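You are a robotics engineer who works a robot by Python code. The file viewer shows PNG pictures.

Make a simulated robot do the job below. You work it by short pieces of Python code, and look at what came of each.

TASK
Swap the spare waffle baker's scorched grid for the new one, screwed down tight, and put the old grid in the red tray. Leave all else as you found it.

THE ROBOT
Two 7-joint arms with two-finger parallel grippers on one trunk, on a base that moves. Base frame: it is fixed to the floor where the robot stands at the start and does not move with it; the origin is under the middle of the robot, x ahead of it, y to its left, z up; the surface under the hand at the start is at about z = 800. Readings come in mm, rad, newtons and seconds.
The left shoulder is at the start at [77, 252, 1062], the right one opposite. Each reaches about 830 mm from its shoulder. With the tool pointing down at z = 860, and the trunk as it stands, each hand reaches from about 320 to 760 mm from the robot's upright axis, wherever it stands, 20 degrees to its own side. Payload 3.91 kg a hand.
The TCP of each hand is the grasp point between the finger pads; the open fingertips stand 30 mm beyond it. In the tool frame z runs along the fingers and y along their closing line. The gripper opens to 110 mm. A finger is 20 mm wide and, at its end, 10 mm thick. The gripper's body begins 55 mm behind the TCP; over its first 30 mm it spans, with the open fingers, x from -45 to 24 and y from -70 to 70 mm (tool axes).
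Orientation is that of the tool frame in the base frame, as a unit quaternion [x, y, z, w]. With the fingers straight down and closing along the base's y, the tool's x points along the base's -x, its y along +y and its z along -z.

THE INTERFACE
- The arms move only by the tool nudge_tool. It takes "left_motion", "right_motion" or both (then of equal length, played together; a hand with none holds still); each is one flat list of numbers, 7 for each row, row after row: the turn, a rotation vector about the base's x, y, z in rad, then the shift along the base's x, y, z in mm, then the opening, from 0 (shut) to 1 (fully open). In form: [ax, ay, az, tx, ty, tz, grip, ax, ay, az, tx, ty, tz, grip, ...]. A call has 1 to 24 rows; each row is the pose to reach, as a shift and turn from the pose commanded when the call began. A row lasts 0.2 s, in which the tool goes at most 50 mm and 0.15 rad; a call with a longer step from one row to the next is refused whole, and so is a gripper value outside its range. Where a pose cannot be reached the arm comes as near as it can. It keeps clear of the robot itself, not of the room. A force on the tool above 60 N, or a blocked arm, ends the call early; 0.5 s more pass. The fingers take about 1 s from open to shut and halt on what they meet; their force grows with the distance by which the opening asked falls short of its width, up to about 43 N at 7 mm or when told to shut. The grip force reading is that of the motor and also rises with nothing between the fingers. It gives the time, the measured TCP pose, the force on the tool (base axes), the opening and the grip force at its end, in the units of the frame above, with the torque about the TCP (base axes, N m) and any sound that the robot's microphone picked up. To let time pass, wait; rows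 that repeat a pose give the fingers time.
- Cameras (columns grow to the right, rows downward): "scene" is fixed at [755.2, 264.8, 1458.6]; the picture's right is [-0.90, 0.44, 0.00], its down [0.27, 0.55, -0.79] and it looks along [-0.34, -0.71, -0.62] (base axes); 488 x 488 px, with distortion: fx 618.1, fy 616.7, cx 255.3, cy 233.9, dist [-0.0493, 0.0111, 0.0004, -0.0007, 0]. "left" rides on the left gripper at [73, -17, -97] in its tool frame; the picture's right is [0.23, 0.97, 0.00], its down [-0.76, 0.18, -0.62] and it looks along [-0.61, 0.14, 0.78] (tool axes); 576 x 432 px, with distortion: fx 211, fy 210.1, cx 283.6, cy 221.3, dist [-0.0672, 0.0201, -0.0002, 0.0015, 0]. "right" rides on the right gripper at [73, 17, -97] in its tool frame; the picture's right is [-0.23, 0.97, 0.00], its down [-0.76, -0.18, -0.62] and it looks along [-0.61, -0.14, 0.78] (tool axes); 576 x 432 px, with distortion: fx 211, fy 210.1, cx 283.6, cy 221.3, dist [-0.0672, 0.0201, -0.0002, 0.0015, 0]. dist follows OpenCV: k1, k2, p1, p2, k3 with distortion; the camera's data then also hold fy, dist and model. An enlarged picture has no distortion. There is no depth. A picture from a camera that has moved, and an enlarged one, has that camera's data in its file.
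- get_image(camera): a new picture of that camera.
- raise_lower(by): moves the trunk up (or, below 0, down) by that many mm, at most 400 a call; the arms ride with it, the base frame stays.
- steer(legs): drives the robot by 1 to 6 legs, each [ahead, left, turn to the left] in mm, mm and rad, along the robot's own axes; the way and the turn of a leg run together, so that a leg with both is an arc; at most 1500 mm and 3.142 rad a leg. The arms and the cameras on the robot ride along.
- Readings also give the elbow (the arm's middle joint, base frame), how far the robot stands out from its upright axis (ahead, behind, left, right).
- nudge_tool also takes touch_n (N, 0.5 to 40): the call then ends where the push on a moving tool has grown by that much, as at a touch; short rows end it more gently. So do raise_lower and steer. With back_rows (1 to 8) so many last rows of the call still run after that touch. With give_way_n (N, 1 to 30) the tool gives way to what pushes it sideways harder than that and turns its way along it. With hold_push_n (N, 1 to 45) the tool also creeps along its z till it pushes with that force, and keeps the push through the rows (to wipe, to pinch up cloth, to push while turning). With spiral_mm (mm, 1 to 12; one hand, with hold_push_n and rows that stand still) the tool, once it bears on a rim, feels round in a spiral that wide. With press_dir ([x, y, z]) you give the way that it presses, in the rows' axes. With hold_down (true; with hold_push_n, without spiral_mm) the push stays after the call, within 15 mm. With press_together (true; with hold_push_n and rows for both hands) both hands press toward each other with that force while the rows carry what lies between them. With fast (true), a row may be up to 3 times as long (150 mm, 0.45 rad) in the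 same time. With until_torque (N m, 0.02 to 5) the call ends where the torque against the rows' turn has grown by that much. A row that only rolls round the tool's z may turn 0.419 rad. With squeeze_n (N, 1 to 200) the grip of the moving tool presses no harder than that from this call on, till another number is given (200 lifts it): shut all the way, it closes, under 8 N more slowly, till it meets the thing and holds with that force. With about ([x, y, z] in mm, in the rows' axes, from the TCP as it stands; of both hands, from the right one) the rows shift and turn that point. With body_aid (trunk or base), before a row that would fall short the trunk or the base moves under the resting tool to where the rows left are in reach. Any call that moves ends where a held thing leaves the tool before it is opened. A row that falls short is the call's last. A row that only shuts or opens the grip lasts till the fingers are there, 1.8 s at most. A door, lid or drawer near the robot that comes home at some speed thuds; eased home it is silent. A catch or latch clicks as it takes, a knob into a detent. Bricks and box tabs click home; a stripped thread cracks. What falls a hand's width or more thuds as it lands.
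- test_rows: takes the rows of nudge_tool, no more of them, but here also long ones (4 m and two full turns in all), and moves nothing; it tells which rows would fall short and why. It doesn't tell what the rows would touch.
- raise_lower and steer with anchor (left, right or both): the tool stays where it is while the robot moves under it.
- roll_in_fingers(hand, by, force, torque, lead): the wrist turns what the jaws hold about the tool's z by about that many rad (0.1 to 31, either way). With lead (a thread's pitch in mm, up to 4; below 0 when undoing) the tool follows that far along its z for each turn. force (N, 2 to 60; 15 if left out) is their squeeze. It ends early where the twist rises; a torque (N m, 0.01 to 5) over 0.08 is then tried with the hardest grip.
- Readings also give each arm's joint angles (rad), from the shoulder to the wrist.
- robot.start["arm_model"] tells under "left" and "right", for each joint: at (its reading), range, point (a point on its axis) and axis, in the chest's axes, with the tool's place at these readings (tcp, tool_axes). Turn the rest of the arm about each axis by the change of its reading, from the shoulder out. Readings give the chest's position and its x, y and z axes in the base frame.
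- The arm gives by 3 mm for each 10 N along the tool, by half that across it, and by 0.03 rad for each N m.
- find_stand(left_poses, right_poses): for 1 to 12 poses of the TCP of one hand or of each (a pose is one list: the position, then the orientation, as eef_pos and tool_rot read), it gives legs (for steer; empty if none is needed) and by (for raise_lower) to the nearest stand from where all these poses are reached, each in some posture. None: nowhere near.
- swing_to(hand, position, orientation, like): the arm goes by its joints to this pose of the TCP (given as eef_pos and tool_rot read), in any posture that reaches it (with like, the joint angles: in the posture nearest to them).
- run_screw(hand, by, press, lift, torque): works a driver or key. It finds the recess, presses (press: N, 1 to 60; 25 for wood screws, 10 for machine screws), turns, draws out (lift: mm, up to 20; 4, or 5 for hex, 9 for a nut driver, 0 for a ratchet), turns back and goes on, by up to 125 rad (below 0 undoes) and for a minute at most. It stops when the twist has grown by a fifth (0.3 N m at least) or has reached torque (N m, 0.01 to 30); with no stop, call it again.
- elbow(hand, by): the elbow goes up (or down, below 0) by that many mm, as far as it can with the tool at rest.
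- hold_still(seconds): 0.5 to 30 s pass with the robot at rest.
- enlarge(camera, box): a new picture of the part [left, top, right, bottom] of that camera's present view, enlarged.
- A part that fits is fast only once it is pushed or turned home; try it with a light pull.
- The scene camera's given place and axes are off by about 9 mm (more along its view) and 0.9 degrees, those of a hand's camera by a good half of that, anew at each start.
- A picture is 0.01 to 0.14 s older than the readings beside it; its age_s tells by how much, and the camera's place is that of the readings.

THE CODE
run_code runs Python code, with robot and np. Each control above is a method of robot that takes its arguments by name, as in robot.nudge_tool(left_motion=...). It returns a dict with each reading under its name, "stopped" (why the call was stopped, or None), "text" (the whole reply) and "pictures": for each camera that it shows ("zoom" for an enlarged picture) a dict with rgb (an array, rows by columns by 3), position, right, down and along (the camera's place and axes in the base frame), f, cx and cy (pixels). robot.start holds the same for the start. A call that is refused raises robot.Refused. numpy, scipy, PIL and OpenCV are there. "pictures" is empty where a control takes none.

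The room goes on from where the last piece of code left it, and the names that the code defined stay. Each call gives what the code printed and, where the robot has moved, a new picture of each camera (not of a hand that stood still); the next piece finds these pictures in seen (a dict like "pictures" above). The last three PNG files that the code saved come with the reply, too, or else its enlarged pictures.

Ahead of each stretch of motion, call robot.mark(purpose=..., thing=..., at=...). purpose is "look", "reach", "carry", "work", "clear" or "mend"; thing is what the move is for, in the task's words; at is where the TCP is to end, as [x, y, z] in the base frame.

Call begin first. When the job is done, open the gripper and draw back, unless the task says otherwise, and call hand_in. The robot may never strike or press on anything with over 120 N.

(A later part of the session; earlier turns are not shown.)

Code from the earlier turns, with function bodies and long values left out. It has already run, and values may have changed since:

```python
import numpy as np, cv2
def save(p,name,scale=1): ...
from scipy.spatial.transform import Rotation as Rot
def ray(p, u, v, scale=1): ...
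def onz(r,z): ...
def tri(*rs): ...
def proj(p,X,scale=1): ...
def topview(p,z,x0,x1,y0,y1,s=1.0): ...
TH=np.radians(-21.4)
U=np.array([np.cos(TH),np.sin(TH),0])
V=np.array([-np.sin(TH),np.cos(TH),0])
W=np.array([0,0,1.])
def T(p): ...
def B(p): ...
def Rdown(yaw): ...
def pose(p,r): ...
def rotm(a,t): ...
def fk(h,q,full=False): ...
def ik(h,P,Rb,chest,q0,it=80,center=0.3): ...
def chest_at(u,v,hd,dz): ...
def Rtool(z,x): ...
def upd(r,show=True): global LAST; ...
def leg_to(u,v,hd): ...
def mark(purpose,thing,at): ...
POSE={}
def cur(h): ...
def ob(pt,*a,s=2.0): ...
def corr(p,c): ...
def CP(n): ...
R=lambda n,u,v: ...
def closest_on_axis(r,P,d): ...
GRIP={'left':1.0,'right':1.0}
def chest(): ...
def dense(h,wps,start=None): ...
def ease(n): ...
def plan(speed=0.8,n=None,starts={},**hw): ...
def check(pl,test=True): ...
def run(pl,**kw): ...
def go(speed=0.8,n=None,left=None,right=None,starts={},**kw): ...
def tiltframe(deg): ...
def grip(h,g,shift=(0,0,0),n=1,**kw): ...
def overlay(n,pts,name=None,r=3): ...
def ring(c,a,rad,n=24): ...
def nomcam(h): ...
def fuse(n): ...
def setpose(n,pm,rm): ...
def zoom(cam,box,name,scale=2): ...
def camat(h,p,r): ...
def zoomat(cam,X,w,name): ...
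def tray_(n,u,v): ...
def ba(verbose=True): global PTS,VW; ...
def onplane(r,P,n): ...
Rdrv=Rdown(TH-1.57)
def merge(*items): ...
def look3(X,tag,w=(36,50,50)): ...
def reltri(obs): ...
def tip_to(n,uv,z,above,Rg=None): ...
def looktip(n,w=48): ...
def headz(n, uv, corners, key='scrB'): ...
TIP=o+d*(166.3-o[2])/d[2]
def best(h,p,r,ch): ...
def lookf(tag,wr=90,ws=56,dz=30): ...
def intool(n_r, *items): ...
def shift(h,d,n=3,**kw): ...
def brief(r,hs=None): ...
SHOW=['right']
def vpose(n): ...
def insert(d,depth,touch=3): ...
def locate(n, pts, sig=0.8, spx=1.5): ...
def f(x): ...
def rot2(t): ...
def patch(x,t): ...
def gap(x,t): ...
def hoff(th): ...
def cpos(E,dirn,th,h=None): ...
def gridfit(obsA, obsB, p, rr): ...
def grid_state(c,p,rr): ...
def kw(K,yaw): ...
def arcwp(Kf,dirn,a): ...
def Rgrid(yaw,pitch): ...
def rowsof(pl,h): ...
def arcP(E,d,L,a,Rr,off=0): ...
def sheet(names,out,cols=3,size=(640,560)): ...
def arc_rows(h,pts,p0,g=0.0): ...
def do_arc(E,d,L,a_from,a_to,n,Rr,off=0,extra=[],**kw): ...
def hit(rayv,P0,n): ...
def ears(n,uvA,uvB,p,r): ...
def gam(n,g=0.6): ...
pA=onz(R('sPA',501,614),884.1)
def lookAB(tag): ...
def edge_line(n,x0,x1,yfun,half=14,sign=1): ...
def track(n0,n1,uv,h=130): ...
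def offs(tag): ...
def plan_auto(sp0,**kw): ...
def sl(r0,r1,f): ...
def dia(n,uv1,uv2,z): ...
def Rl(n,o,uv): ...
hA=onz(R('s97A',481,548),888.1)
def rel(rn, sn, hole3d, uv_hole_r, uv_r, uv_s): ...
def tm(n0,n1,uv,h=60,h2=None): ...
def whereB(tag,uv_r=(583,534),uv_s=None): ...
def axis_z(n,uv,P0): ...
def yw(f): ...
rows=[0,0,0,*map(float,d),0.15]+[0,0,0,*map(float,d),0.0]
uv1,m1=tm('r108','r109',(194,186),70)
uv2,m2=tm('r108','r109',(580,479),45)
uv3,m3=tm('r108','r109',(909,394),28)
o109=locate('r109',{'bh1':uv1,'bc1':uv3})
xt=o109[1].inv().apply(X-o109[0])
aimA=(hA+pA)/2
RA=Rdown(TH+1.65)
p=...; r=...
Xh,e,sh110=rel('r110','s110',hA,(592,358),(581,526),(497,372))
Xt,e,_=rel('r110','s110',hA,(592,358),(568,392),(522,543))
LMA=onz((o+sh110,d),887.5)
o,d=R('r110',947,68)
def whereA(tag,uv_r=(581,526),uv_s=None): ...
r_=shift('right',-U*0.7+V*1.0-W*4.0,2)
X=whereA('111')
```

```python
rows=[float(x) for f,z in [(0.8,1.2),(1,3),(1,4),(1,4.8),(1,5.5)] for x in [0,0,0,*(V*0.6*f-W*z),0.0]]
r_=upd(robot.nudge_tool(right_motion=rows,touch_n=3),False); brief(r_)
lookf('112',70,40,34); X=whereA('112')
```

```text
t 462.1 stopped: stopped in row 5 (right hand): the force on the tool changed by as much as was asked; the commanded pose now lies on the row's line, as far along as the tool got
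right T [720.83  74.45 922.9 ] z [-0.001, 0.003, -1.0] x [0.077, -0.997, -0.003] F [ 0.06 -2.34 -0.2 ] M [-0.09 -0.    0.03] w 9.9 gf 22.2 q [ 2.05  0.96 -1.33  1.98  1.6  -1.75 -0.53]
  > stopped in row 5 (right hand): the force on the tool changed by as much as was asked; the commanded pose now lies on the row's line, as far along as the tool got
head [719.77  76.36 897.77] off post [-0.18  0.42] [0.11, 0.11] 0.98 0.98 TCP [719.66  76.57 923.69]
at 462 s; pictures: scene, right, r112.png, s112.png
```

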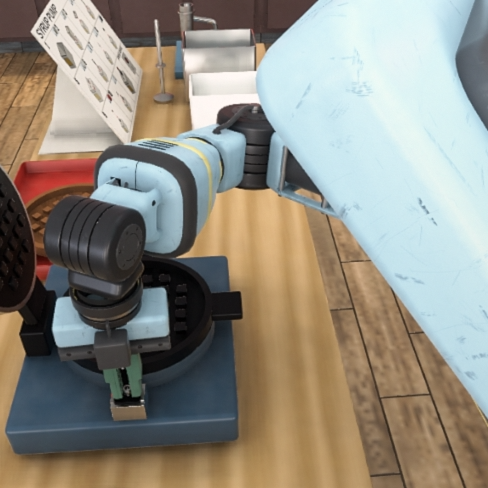

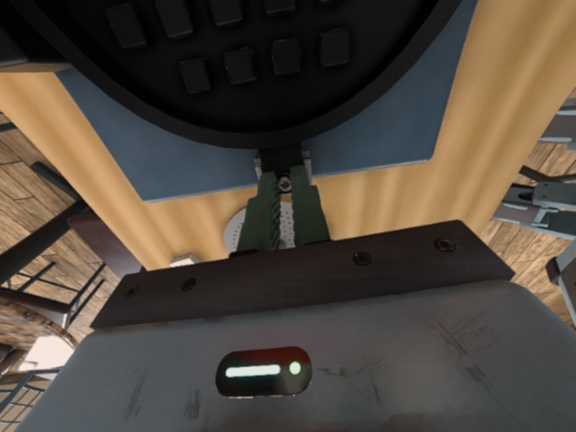

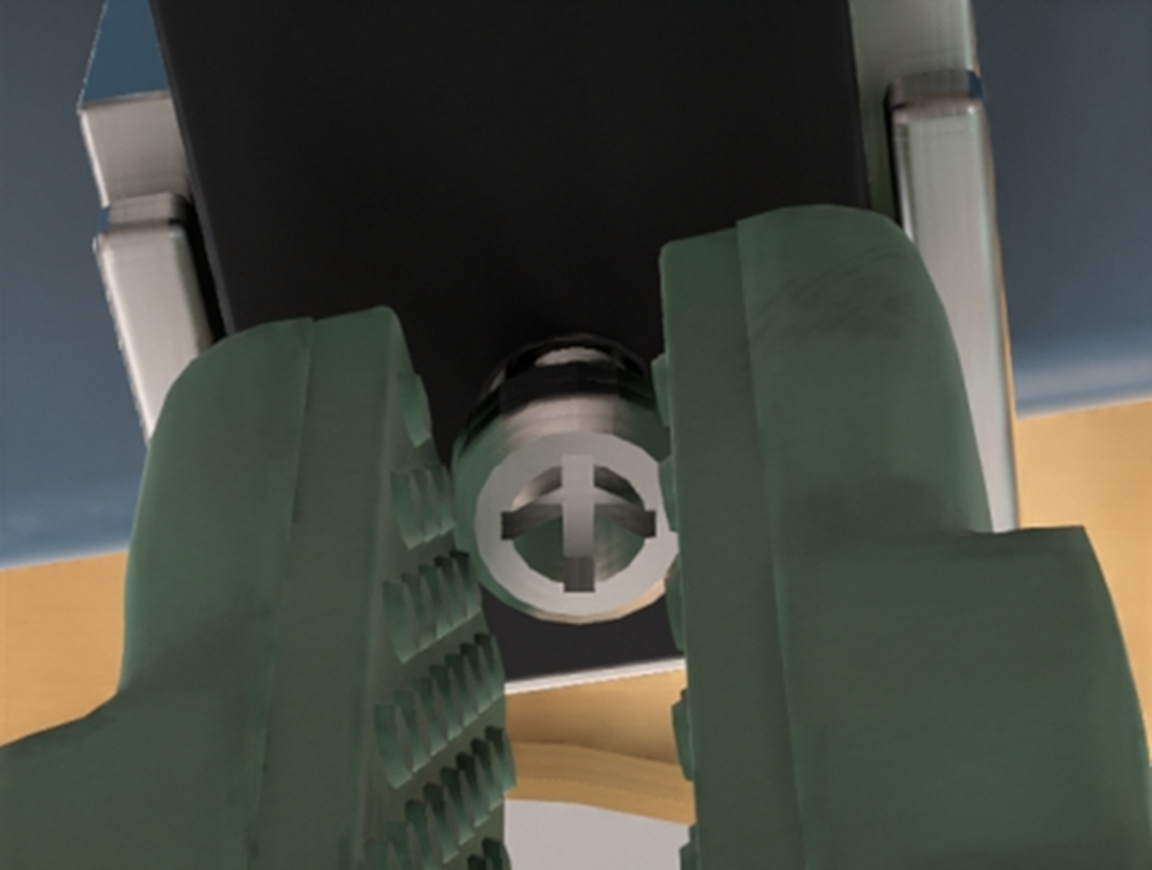

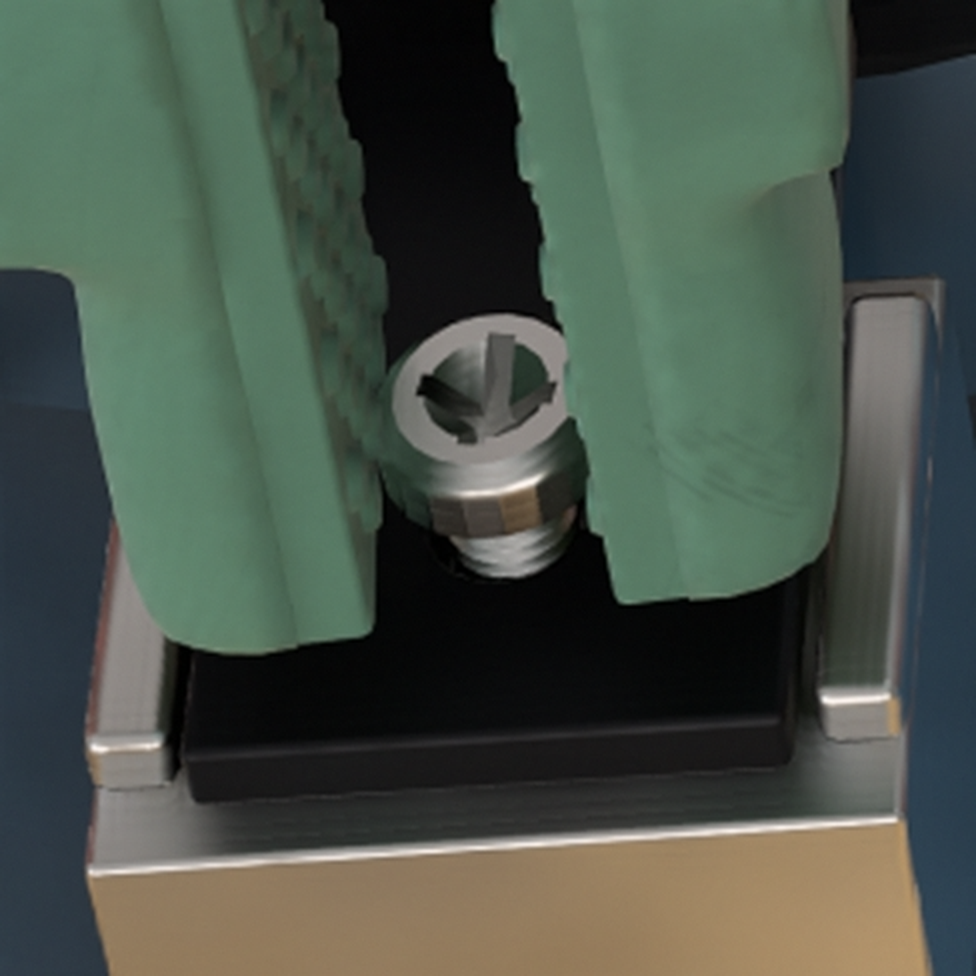

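```python
print(axis_z('s112',(486,388),pA))
p,r=cur('right')
mark('work','second screw',p-W*3)
r_=shift('right',-V*0.4-W*0.6,1)
r_=upd(robot.roll_in_fingers(hand='right',by=18.7,force=15,lead=1.0),False); brief(r_)
GRIP['right']=r_['right_grip_width']/110
lookf('113',70,40,34); lookAB('113'); sheet(['r113','s113A','s113B'],'sh1',3,(660,660))
print(T(np.array(r_['right_elbow'])))
```

```text
(np.float64(897.2694904071406), np.float64(0.04431307228303828))
t 462.5 stopped: None
right T [720.83  74.45 922.9 ] z [-0.001, 0.003, -1.0] x [0.077, -0.997, -0.003] F [-1.94 -3.55  2.8 ] M [-0.07  0.01  0.03] w 9.9 gf 22.2 q [ 2.05  0.96 -1.33  1.98  1.6  -1.75 -0.53]
t 500.1 stopped: None
right T [719.32  76.11 919.5 ] z [-0.004, -0.007, -1.0] x [-0.206, 0.978, -0.006] F [-0.07  0.19 -0.2 ] M [-0.02  0.01  0.02] w 17.6 gf 0.1 q [ 1.7   0.85 -0.88  1.98  1.44 -2.01  2.47]
  > fingers rolled: 18.692
  > strokes: 7
[ 569.13 -159.21  986.  ]
at 500 s; pictures: scene, right, s113Ag.png, s113Bg.png, sh1.png
```

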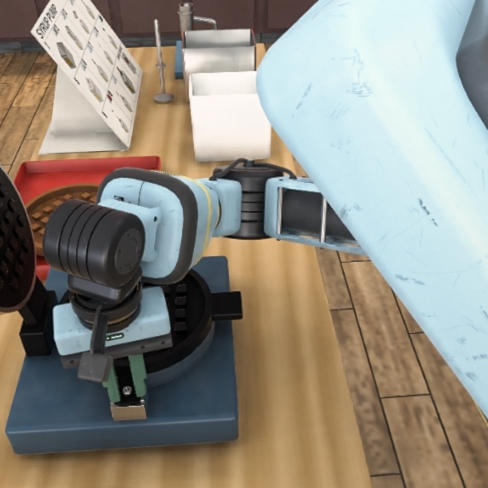

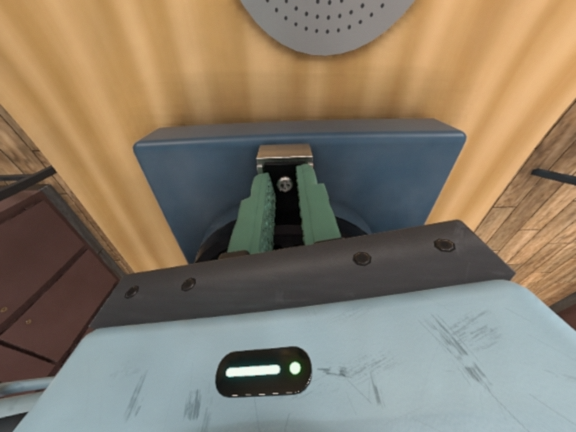

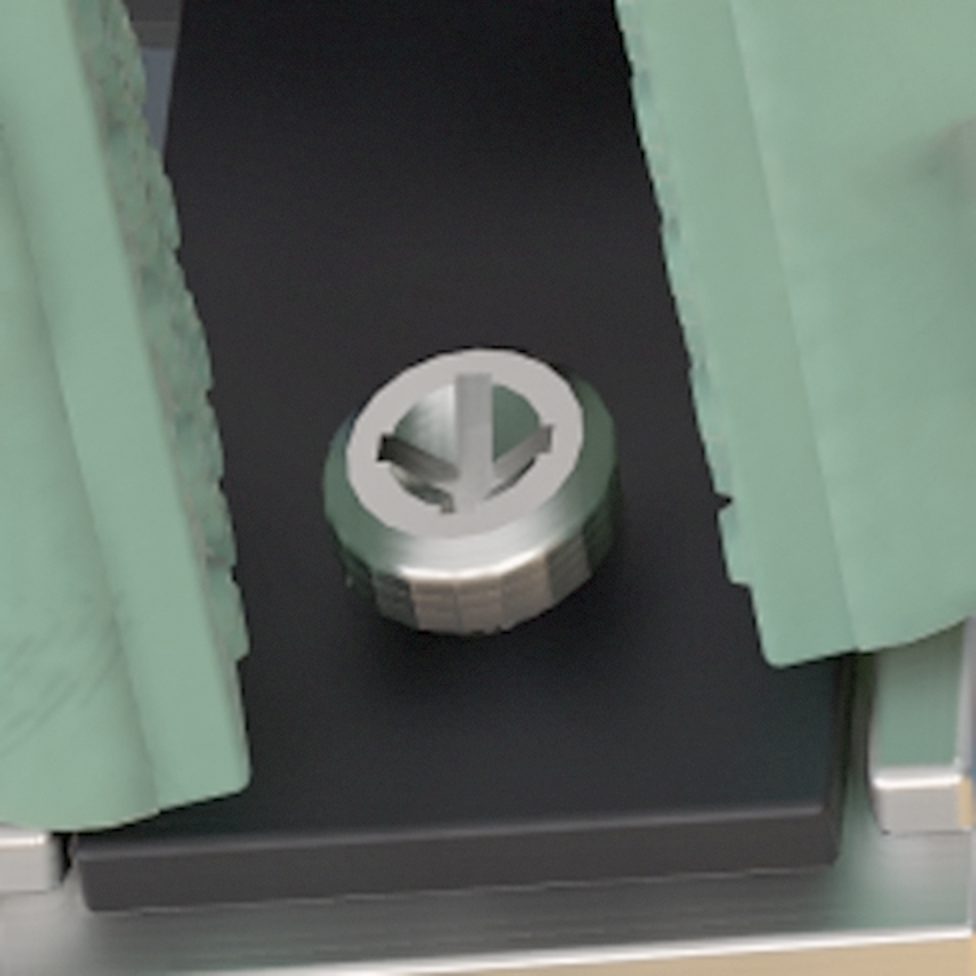

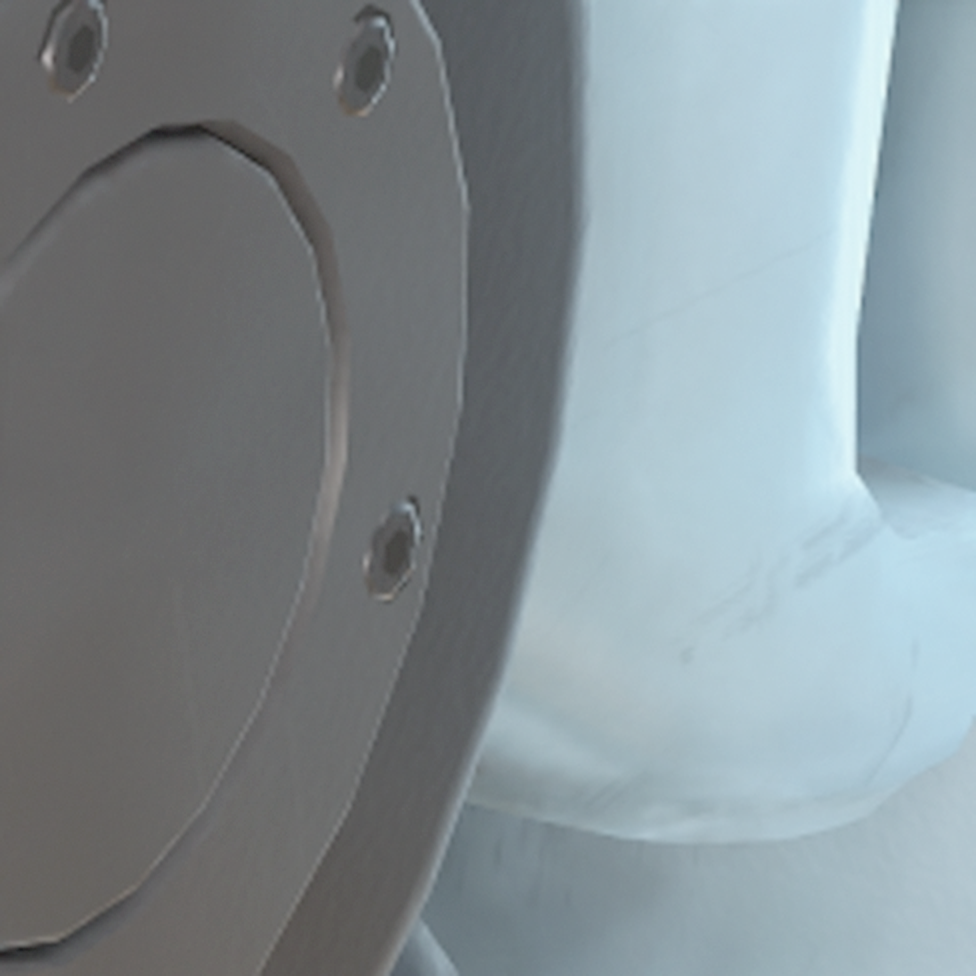

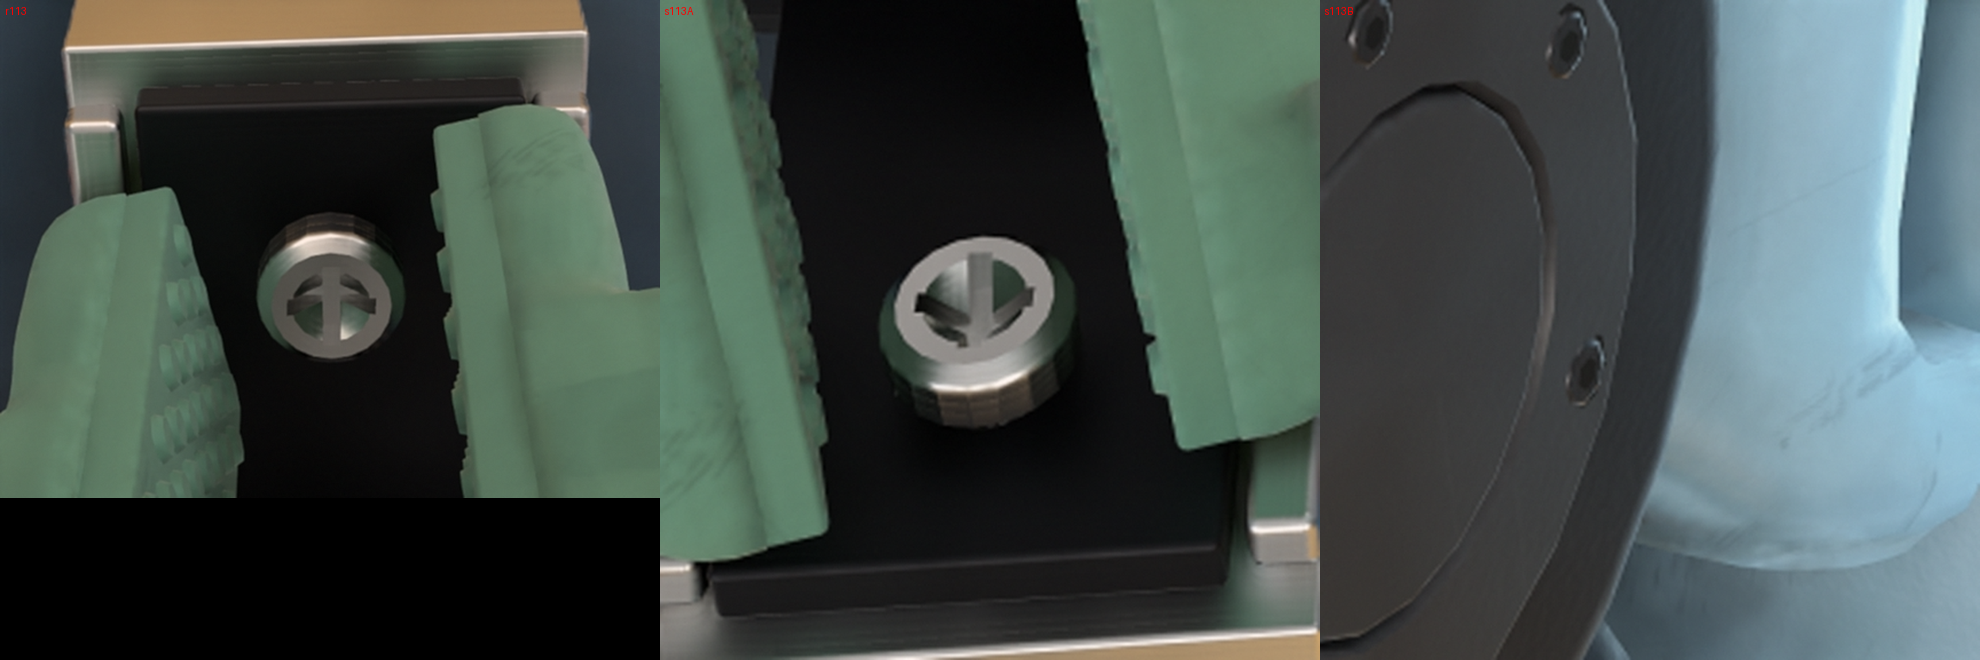

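```python
print(axis_z('s113A',(465,442),pA))
p,r=cur('right')
_,Pw,Rw=POSE['r33']
print((Rw*r.inv()).as_rotvec())
pl=plan_auto(0.9,right=[(p+W*22,r,0.2),(B([700,72,975]),sl(r,Rw,0.2),0.25),(B([655,88,1012]),sl(r,Rw,0.6),0.25),(Pw,Rw,0.25)])
rows=rowsof(pl,'right')
q=np.array(r_['right_joint angles']); ch=chest()
for rw in rows:
    out=ik('right',p+rw[3:6],Rot.from_rotvec(rw[:3])*r,ch,q,80,0.0)
    q=out[0]; print(T(p+rw[3:6]),q,round(out[1],2),np.round(T(out[3])))
check(pl)
print(leg_to(205,-10,TH-0.31))
for k,(h,pp,rr) in POSE.items():
    if h=='left':
        print(k,np.round(T(pp),1),'z',np.round(T(rr.apply([0,0,1])),2),'x',np.round(T(rr.apply([1,0,0])),2))
```

```text
(np.float64(894.3271084966777), np.float64(0.040639547859344115))
[-0.3  -0.78  2.63]
[719.32  76.11 933.31] [ 1.75  0.87 -0.91  1.99  1.49 -2.01  2.49] 0.0 [ 571. -162.  998.]
[719.13  76.05 946.19] [ 1.8   0.87 -0.93  1.99  1.51 -2.01  2.46] 0.0 [ 573. -164. 1008.]
[717.05  75.4  955.92] [ 1.81  0.88 -0.92  2.01  1.51 -2.01  2.37] 0.0 [ 572. -166. 1013.]
[711.75  73.93 964.36] [ 1.82  0.91 -0.9   2.06  1.51 -1.99  2.25] 0.0 [ 567. -172. 1016.]
[705.25  72.53 970.09] [ 1.82  0.93 -0.88  2.11  1.51 -1.97  2.13] 0.0 [ 561. -179. 1019.]
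[699.33  72.01 975.79] [ 1.82  0.96 -0.86  2.15  1.51 -1.95  2.01] 0.0 [ 555. -185. 1021.]
[693.84  72.55 981.84] [ 1.82  0.98 -0.84  2.19  1.52 -1.92  1.89] 0.0 [ 550. -191. 1023.]
[688.08  73.85 987.49] [ 1.81  1.   -0.82  2.23  1.53 -1.89  1.77] 0.0 [ 544. -196. 1025.]
[682.15  75.75 992.73] [ 1.81  1.03 -0.79  2.26  1.54 -1.86  1.65] 0.0 [ 538. -202. 1026.]
[676.14  78.09 997.58] [ 1.8   1.05 -0.77  2.29  1.55 -1.82  1.52] 0.0 [ 532. -207. 1027.]
[ 670.17   80.72 1002.02] [ 1.79  1.07 -0.74  2.32  1.57 -1.78  1.39] 0.0 [ 526. -212. 1028.]
[ 664.31   83.48 1006.07] [ 1.77  1.09 -0.71  2.34  1.59 -1.74  1.26] 0.0 [ 520. -217. 1029.]
[ 658.69   86.22 1009.72] [ 1.76  1.12 -0.69  2.36  1.62 -1.7   1.13] 0.0 [ 513. -221. 1029.]
[ 653.37   88.8  1012.99] [ 1.74  1.14 -0.66  2.37  1.65 -1.66  0.99] 0.0 [ 507. -226. 1029.]
[ 648.21   91.48 1016.08] [ 1.72  1.16 -0.63  2.38  1.68 -1.62  0.85] 0.0 [ 501. -229. 1029.]
[ 643.16   94.37 1019.01] [ 1.7   1.17 -0.6   2.39  1.72 -1.58  0.7 ] 0.0 [ 496. -232. 1029.]
[ 638.22   97.45 1021.75] [ 1.68  1.18 -0.58  2.39  1.75 -1.55  0.56] 0.0 [ 492. -235. 1028.]
[ 633.39  100.71 1024.26] [ 1.66  1.19 -0.56  2.39  1.79 -1.53  0.41] 0.0 [ 490. -236. 1026.]
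[ 628.69  104.13 1026.51] [ 1.64  1.19 -0.54  2.38  1.83 -1.51  0.27] 0.0 [ 489. -236. 1025.]
[ 624.1   107.7  1028.46] [ 1.63  1.18 -0.52  2.38  1.87 -1.51  0.13] 0.0 [ 490. -235. 1022.]
[ 620.75  110.47 1029.69] [ 1.62  1.17 -0.51  2.37  1.89 -1.51  0.02] 0.0 [ 492. -233. 1020.]
[ 618.55  112.36 1030.4 ] [ 1.61  1.16 -0.5   2.36  1.91 -1.51 -0.05] 0.0 [ 494. -232. 1018.]
[ 617.47  113.32 1030.72] [ 1.61  1.15 -0.5   2.36  1.92 -1.52 -0.08] 0.0 [ 495. -231. 1017.]
right 23 rows; margin 0.12 err 0.0 [ 1.97  1.3  -0.93  2.36  1.99 -1.33 -0.15] [ 470.3  -248.89 1066.65]
every row is in reach
[18.178293031422413, -308.306632056129, -0.4125004599267864]
l1 [ 406.   144.3 1068. ] z [-0.  0. -1.] x [-0.93 -0.36  0.  ]
l2 [ 406.   144.3 1068. ] z [-0.  0. -1.] x [-0.93 -0.36  0.  ]
l3 [ 406.   144.3 1068. ] z [-0.  0. -1.] x [-0.93 -0.36  0.  ]
l4 [ 618.4  -80.5 1067.3] z [-0.  0. -1.] x [-0.98  0.22  0.  ]
l5 [ 618.4  -80.5 1067.3] z [-0.  0. -1.] x [-0.98  0.22  0.  ]
l6 [ 618.4  -80.5 1067.3] z [-0.  0. -1.] x [-0.98  0.22  0.  ]
l7 [ 618.4  -80.5 1067.3] z [-0.  0. -1.] x [-0.98  0.22  0.  ]
l8 [ 612.2  -46.1 1097.1] z [ 0.07 -0.16 -0.99] x [-0.86  0.49 -0.14]
l9 [ 595.9   28.9 1163.4] z [-0.16 -0.69 -0.7 ] x [ 0.15  0.69 -0.71]
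l10 [ 595.9   28.9 1163.4] z [-0.16 -0.69 -0.7 ] x [ 0.15  0.69 -0.71]
l11 [ 576.4  -58.7 1079.5] z [-0.16 -0.68 -0.72] x [ 0.16  0.7  -0.7 ]
l12 [ 578.   -59.3 1079.9] z [-0.16 -0.68 -0.72] x [ 0.16  0.7  -0.7 ]
l13 [ 578.   -59.3 1079.9] z [-0.16 -0.68 -0.72] x [ 0.16  0.7  -0.7 ]
l20 [ 716.  -172.7 1074.2] z [-0.   -0.04 -1.  ] x [ 0.01  1.   -0.04]
l21 [ 715.  -172.5 1073.1] z [-0.   -0.04 -1.  ] x [ 0.01  1.   -0.04]
l22 [ 719.8 -178.5 1062.5] z [-0.  0. -1.] x [-0.  1.  0.]
l23 [ 719.8 -179.7 1061.4] z [ 0.01  0.   -1.  ] x [-0.72 -0.7  -0.  ]
l24 [ 719.9 -179.5 1058.5] z [ 0. -0. -1.] x [-0.05  1.   -0.  ]
l25 [ 721.  -179.6 1058.7] z [ 0. -0. -1.] x [-0.05  1.   -0.  ]
l26 [ 718.    76.6 1067.3] z [-0.  0. -1.] x [-0.01  1.    0.  ]
l27 [ 718.    76.6 1067.3] z [-0.  0. -1.] x [-0.01  1.    0.  ]
l28 [ 720.1   76.8 1063.2] z [-0.  0. -1.] x [0. 1. 0.]
l29 [ 719.4   76.3 1061.6] z [ 0.  0. -1.] x [-0.56 -0.83 -0.  ]
l30 [ 718.6   77.5 1059.2] z [-0. -0. -1.] x [-0.82 -0.58  0.  ]
at 500 s; pictures: scene
```

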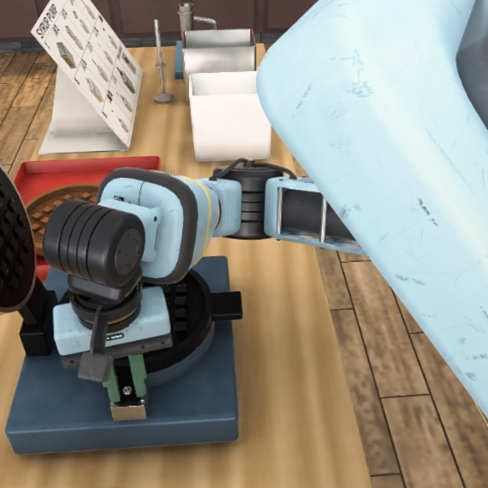

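```python
mark('clear','second screw',Pw)
r_=run(pl,squeeze_n=200)
if not r_['stopped']:
    PAd=pA.copy(); PAd[2]=894.3+5; PAd=PAd-Rdrv.apply(TIP)
    mark('reach','left screw, with the screwdriver',PAd)
    r_=upd(robot.steer(legs=[leg_to(205,-10,TH-0.31)]),False)
    SHOW[:]=['left','right']; brief(r_)
    print([l for l in r_['text'].split('\n') if 'robot x' in l or 'chest pos' in l])
    p,r=cur('left')
    pl=plan(0.6,left=[(PAd+W*28-U*12+V*15,Rdrv,0.0),(PAd+W*3,Rdrv,0.0)])
    check(pl)
```

```text
t 505.1 stopped: None
right T [ 618.28  112.77 1030.  ] z [0.11, 0.563, -0.819] x [-0.159, -0.804, -0.573] F [-0.49 -0.94 -0.2 ] M [ 0.01 -0.02 -0.02] w 26.7 gf 0.2 q [ 1.89  1.27 -0.83  2.35  1.98 -1.37 -0.14]
t 508.4 stopped: None
left T [ 633.56  191.36 1108.2 ] z [0.123, -0.178, -0.976] x [-0.815, -0.579, 0.002] F [ 0.45 -1.43 -1.1 ] M [0.   0.02 0.01] w 31.7 gf 42.8 q [ 2.7   1.32 -1.35  2.21  2.12 -1.87  1.97]
right T [ 498.76 -336.19 1031.1 ] z [0.326, 0.473, -0.818] x [-0.468, -0.671, -0.575] F [-0.76 -0.51 -0.6 ] M [-0.01  0.02 -0.03] w 26.7 gf 0.0 q [ 1.89  1.27 -0.83  2.35  1.98 -1.37 -0.14]
['robot x, y, heading: [189.2, -88.8, -0.679]', 'chest position: [234.5, -124.0, 1075.1]']
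Traceback (most recent call last):
  File "code138", line 11, in <module>
    pl=plan(0.6,left=[(PAd+W*28-U*12+V*15,Rdrv,0.0),(PAd+W*3,Rdrv,0.0)])
  File "code16", line 39, in plan
    if N>24: raise ValueError('too long')
             ^^^^^^^^^^^^^^^^^^^^^^^^^^^^
ValueError: too long
at 508 s; pictures: scene, right, left
```

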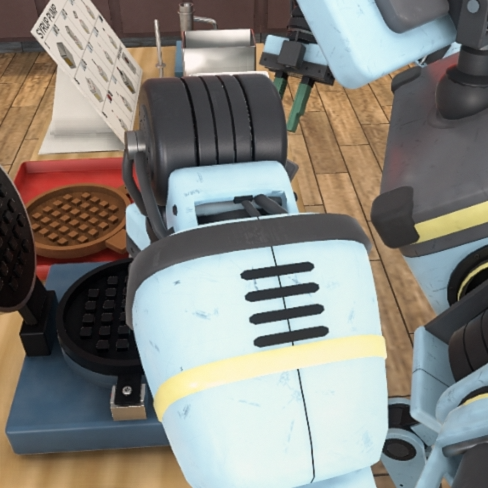

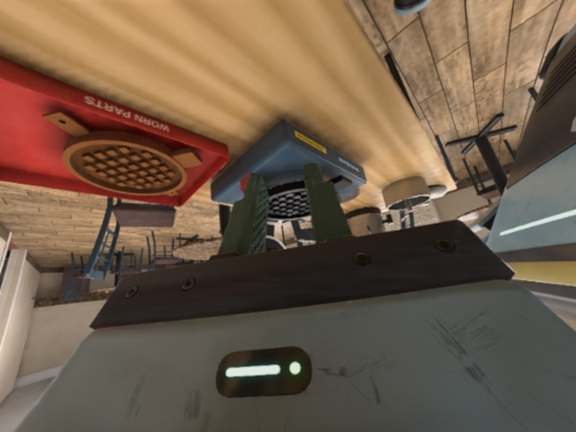

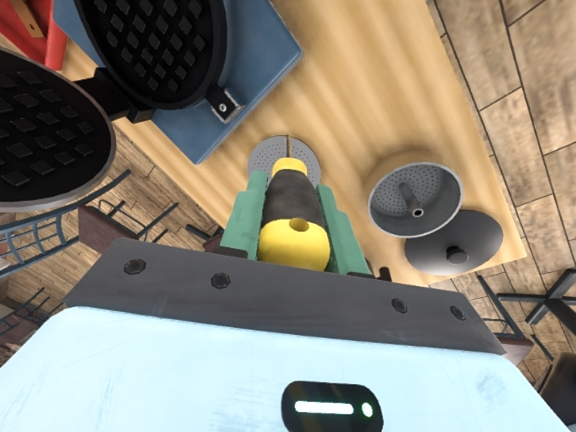

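```python
print([l for l in r_['text'].split('\n') if 'allow' in l])
Rt=Rdown(TH+0.45)
PAd=pA.copy(); PAd[2]=894.3+5; PAd=PAd-Rt.apply(TIP)
p,r=cur('left')
pl=plan(0.6,left=[(PAd+W*28-U*14+V*18,Rt,0.0),(PAd+W*3,Rt,0.0)])
for rw in rowsof(pl,'left'): print(T(p+rw[3:6]+(Rot.from_rotvec(rw[:3])*r).apply(TIP)))
check(pl)
mark('reach','left screw, with the screwdriver',PAd)
r_=run(pl)
print([l for l in r_['text'].split('\n') if 'allow' in l])
looktip('l120'); zoom('scene',[100,355,156,411],'s120')
```

```text
[]
[658.87 155.96 945.11]
[667.6  143.48 943.58]
[679.53 126.94 940.49]
[690.22 112.86 936.42]
[699.8  101.03 931.4 ]
[709.47  89.35 924.06]
[716.62  80.15 910.2 ]
[719.95  75.95 902.3 ]
left 8 rows; margin 0.1 err 0.0 [ 2.6   0.85 -1.58  1.86  1.97 -1.81  1.82] [ 632.26  358.76 1173.74]
every row is in reach
t 510.5 stopped: None
left T [ 717.99   74.84 1069.3 ] z [0.001, -0.002, -1.0] x [-0.899, -0.438, 0.0] F [ 0.31 -1.06 -1.8 ] M [ 0.01 -0.04  0.  ] w 31.7 gf 42.6 q [ 2.54  0.85 -1.49  1.86  1.95 -1.85  1.83]
right T [ 499.21 -337.09 1031.3 ] z [0.326, 0.473, -0.818] x [-0.468, -0.671, -0.575] F [-0.26  0.11  0.2 ] M [ 0.01 -0.01 -0.02] w 26.7 gf 0.1 q [ 1.89  1.27 -0.83  2.35  1.98 -1.37 -0.14]
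["left joints allow a turn about the tool's z of: [4.887, -1.222]"]
at 511 s; pictures: scene, left, l120.png, s120.png
```

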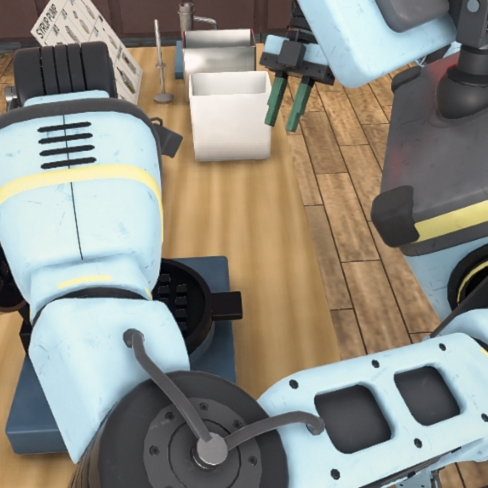

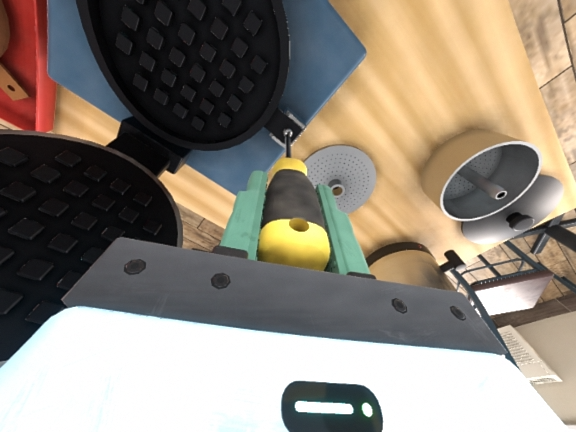

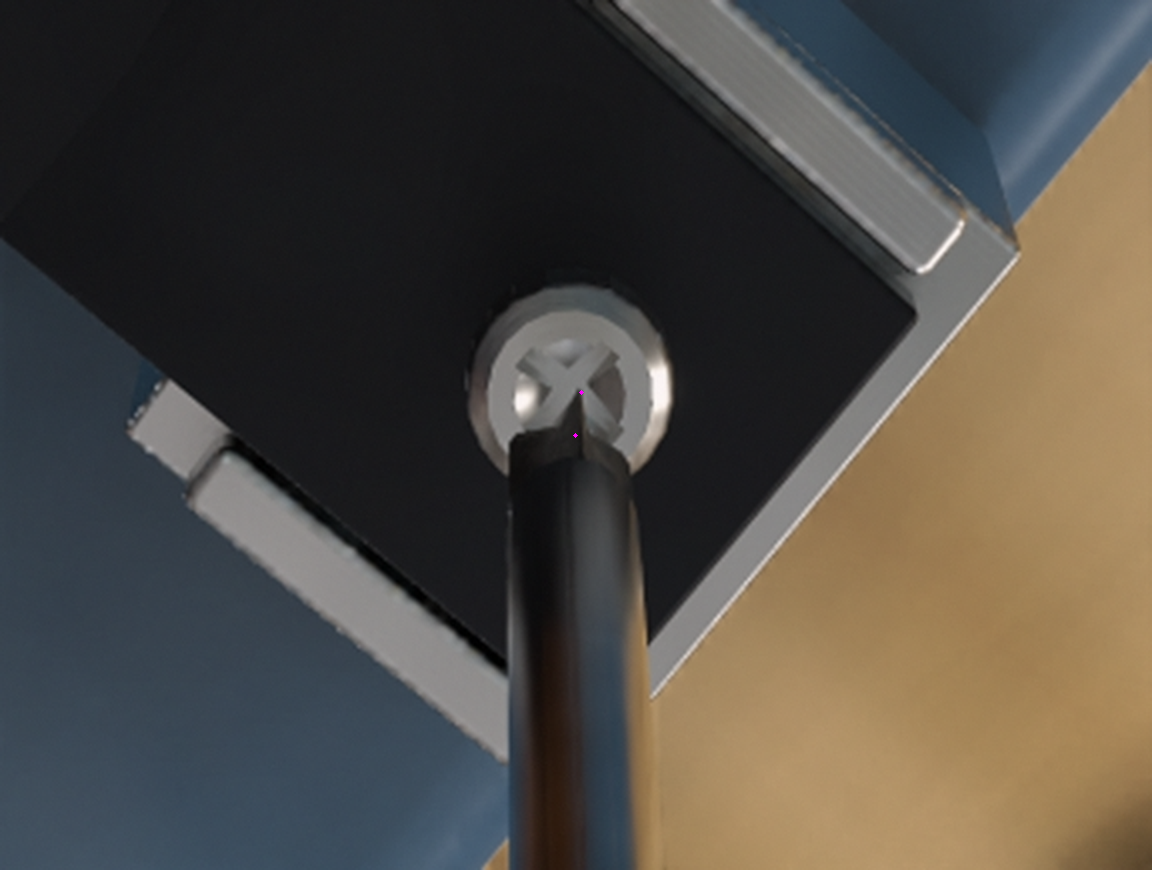

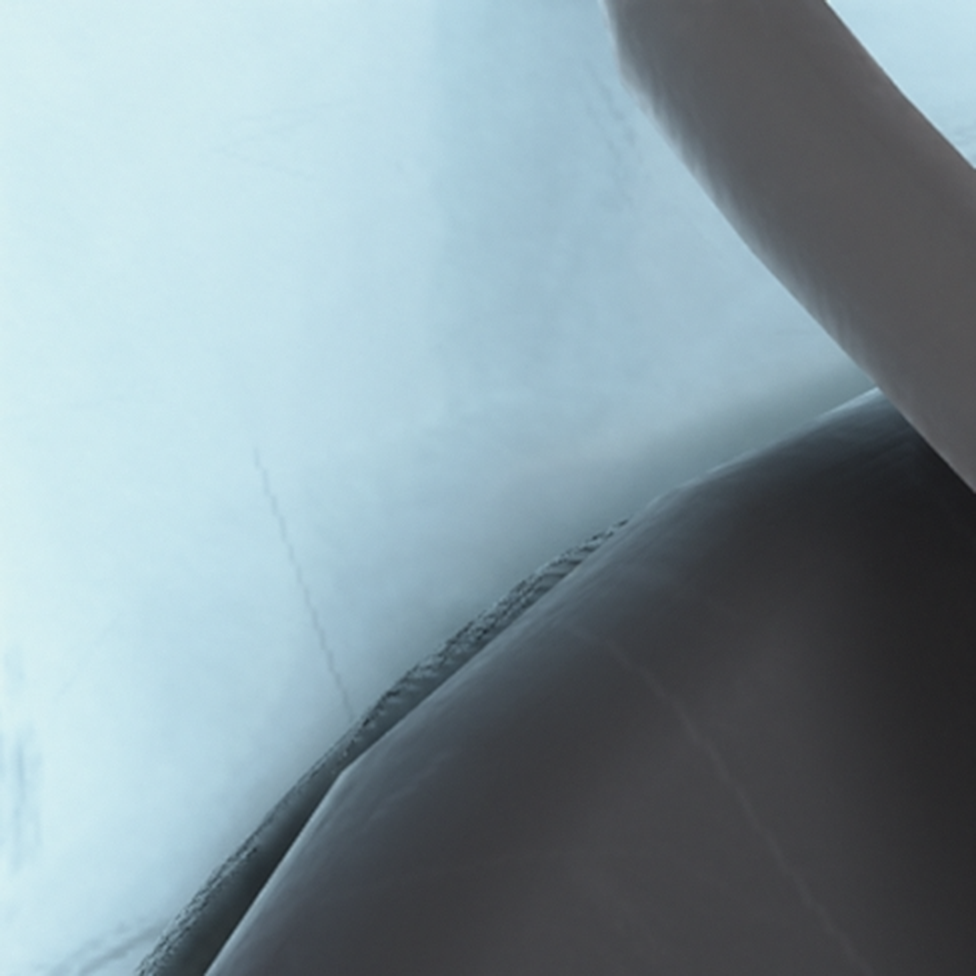

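```python
p,r=cur('left'); pp=POSE['l120'][1]
Xh=onz(R('l120',569,392),894.3); tip=pp+r.apply(TIP); print(T(Xh),T(tip))
Rt2=Rdown(TH+0.45-0.63)
P_,R_,st=tip_to('l120',(569,392),894.3,4.5,Rt2); print(T(P_))
r_=go(0.7,left=[(P_,R_,0.0)],starts=st)
looktip('l121')
p,r=cur('left'); zoomat('right',p+r.apply(TIP),36,'r121')
```

```text
[718.97  75.68 894.3 ] [718.52  75.65 903.61]
tip - screw [-0.49 -0.08  9.31]
[ 718.21   75.27 1065.1 ]
t 512.4 stopped: None
left T [ 718.17   75.77 1063.4 ] z [0.002, 0.004, -1.0] x [-0.983, 0.182, -0.001] F [ 0.62  0.35 -0.3 ] M [ 0.02 -0.    0.02] w 31.7 gf 42.6 q [ 2.53  0.86 -1.5   1.88  1.94 -1.84  1.21]
right T [ 499.34 -337.15 1031.2 ] z [0.326, 0.473, -0.818] x [-0.468, -0.671, -0.575] F [-0.17  0.15  0.1 ] M [ 0.03  0.   -0.01] w 26.7 gf 0.1 q [ 1.89  1.27 -0.83  2.35  1.98 -1.37 -0.14]
at 512 s; pictures: scene, left, l121.png, r121.png
```

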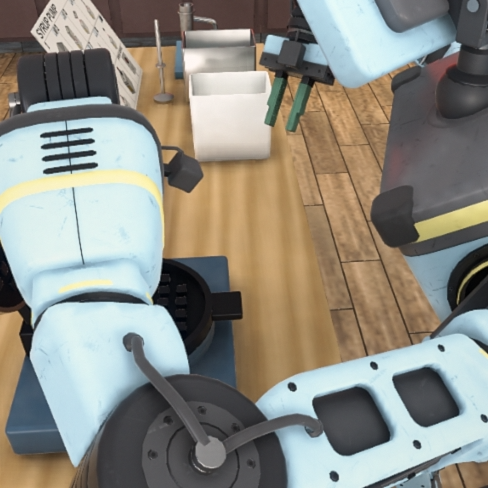

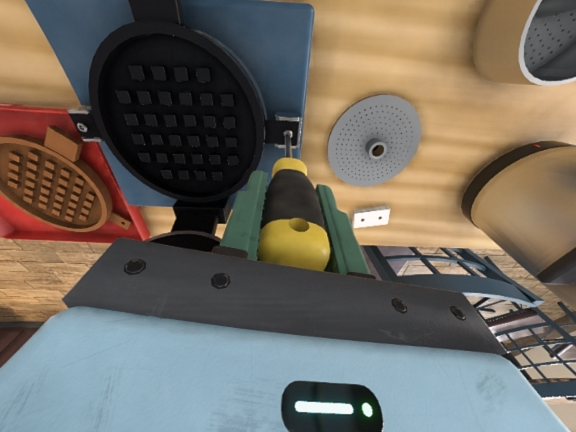

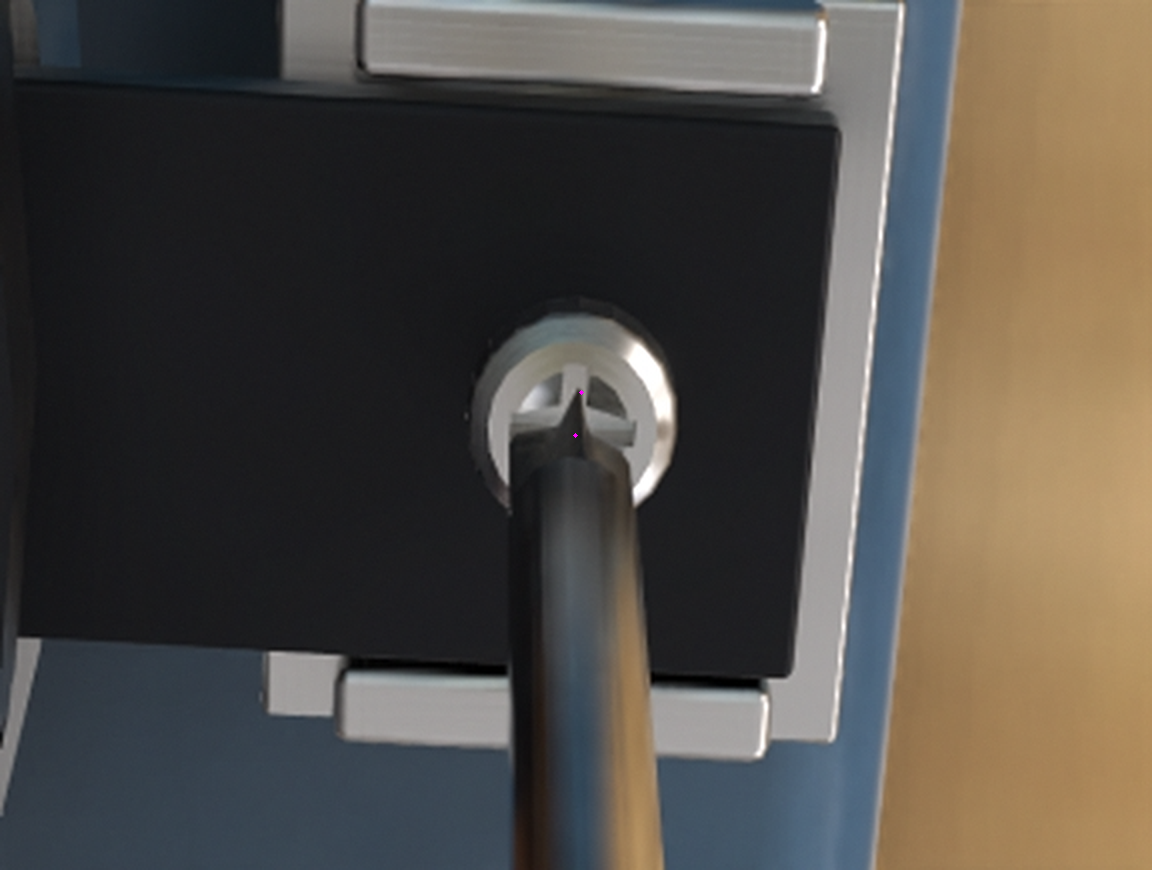

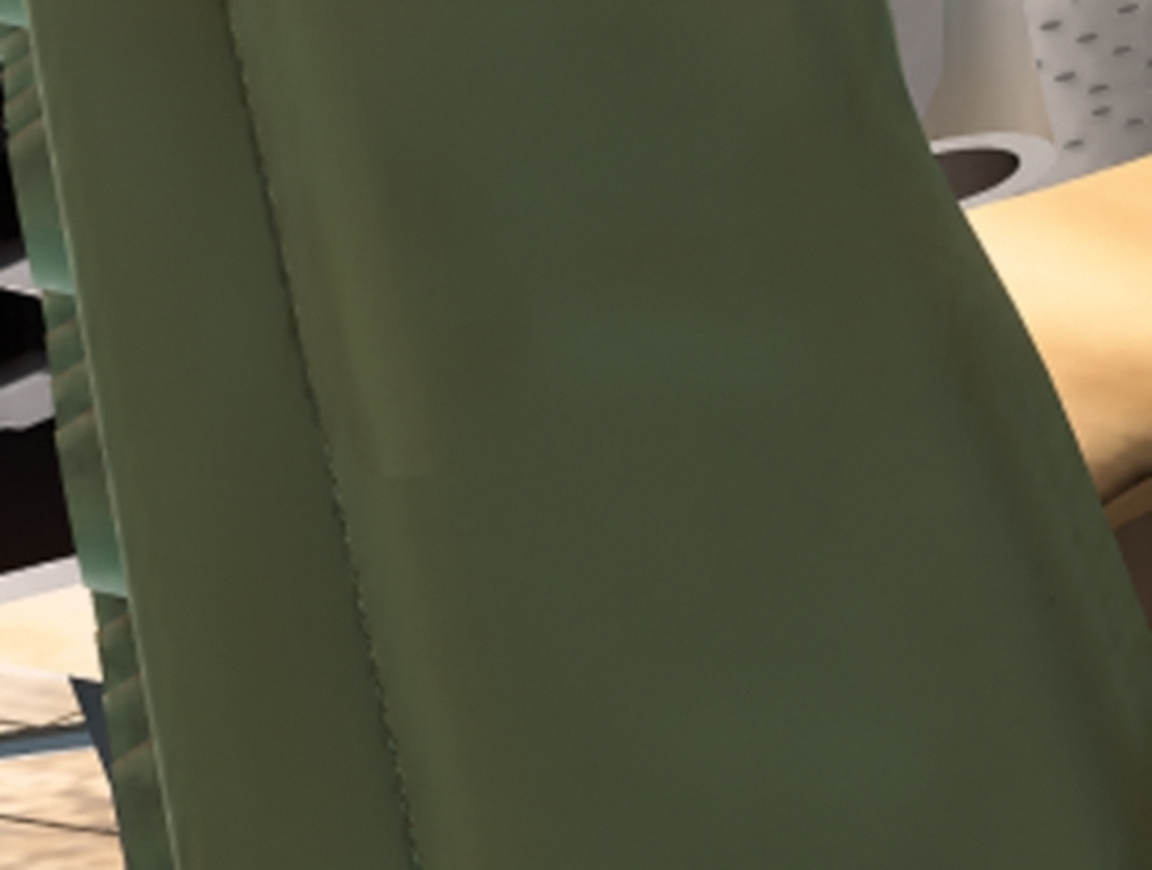

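```python
p,r=cur('left')
mark('work','left screw of the new grid',p-W*8)
r_=upd(robot.run_screw(hand='left',by=22,press=14,lift=4),False); brief(r_)
print('\n'.join(l for l in r_['text'].split('\n') if not l.startswith(('right','left_j','chest','left_elbow','trunk','robot','stands'))))
looktip('l122'); print(T(np.array(r_['left_elbow'])))
```

```text
t 568.1 stopped: None
left T [ 719.78   75.22 1059.3 ] z [0.002, 0.004, -1.0] x [0.826, -0.563, -0.0] F [ 0.57 -0.64 -1.5 ] M [ 0.01 -0.03 -0.02] w 31.5 gf 43.3 q [ 2.25  0.81 -1.15  1.88  1.82 -2.03 -2.29]
right T [ 499.21 -337.09 1031.5 ] z [0.326, 0.473, -0.818] x [-0.468, -0.671, -0.575] F [-0.52  0.23  0.5 ] M [ 0.02 -0.01  0.01] w 26.7 gf 0.1 q [ 1.89  1.27 -0.83  2.35  1.98 -1.38 -0.14]
  > turned: 6.685
t: 568.1
left_eef_pos: [697.6, -192.6, 1059.3]
left_tool_rot: [0.884, -0.467, 0.001, -0.002]
left_force: [0.3, -0.8, -1.5]
left_ft_torque: [0.0, -0.03, -0.02]
left_grip_width: 31.5
left_grip_force: 43.3
turned: 6.685
[ 657.88  341.7  1109.1 ]
at 568 s; pictures: scene, left, l122.png
```

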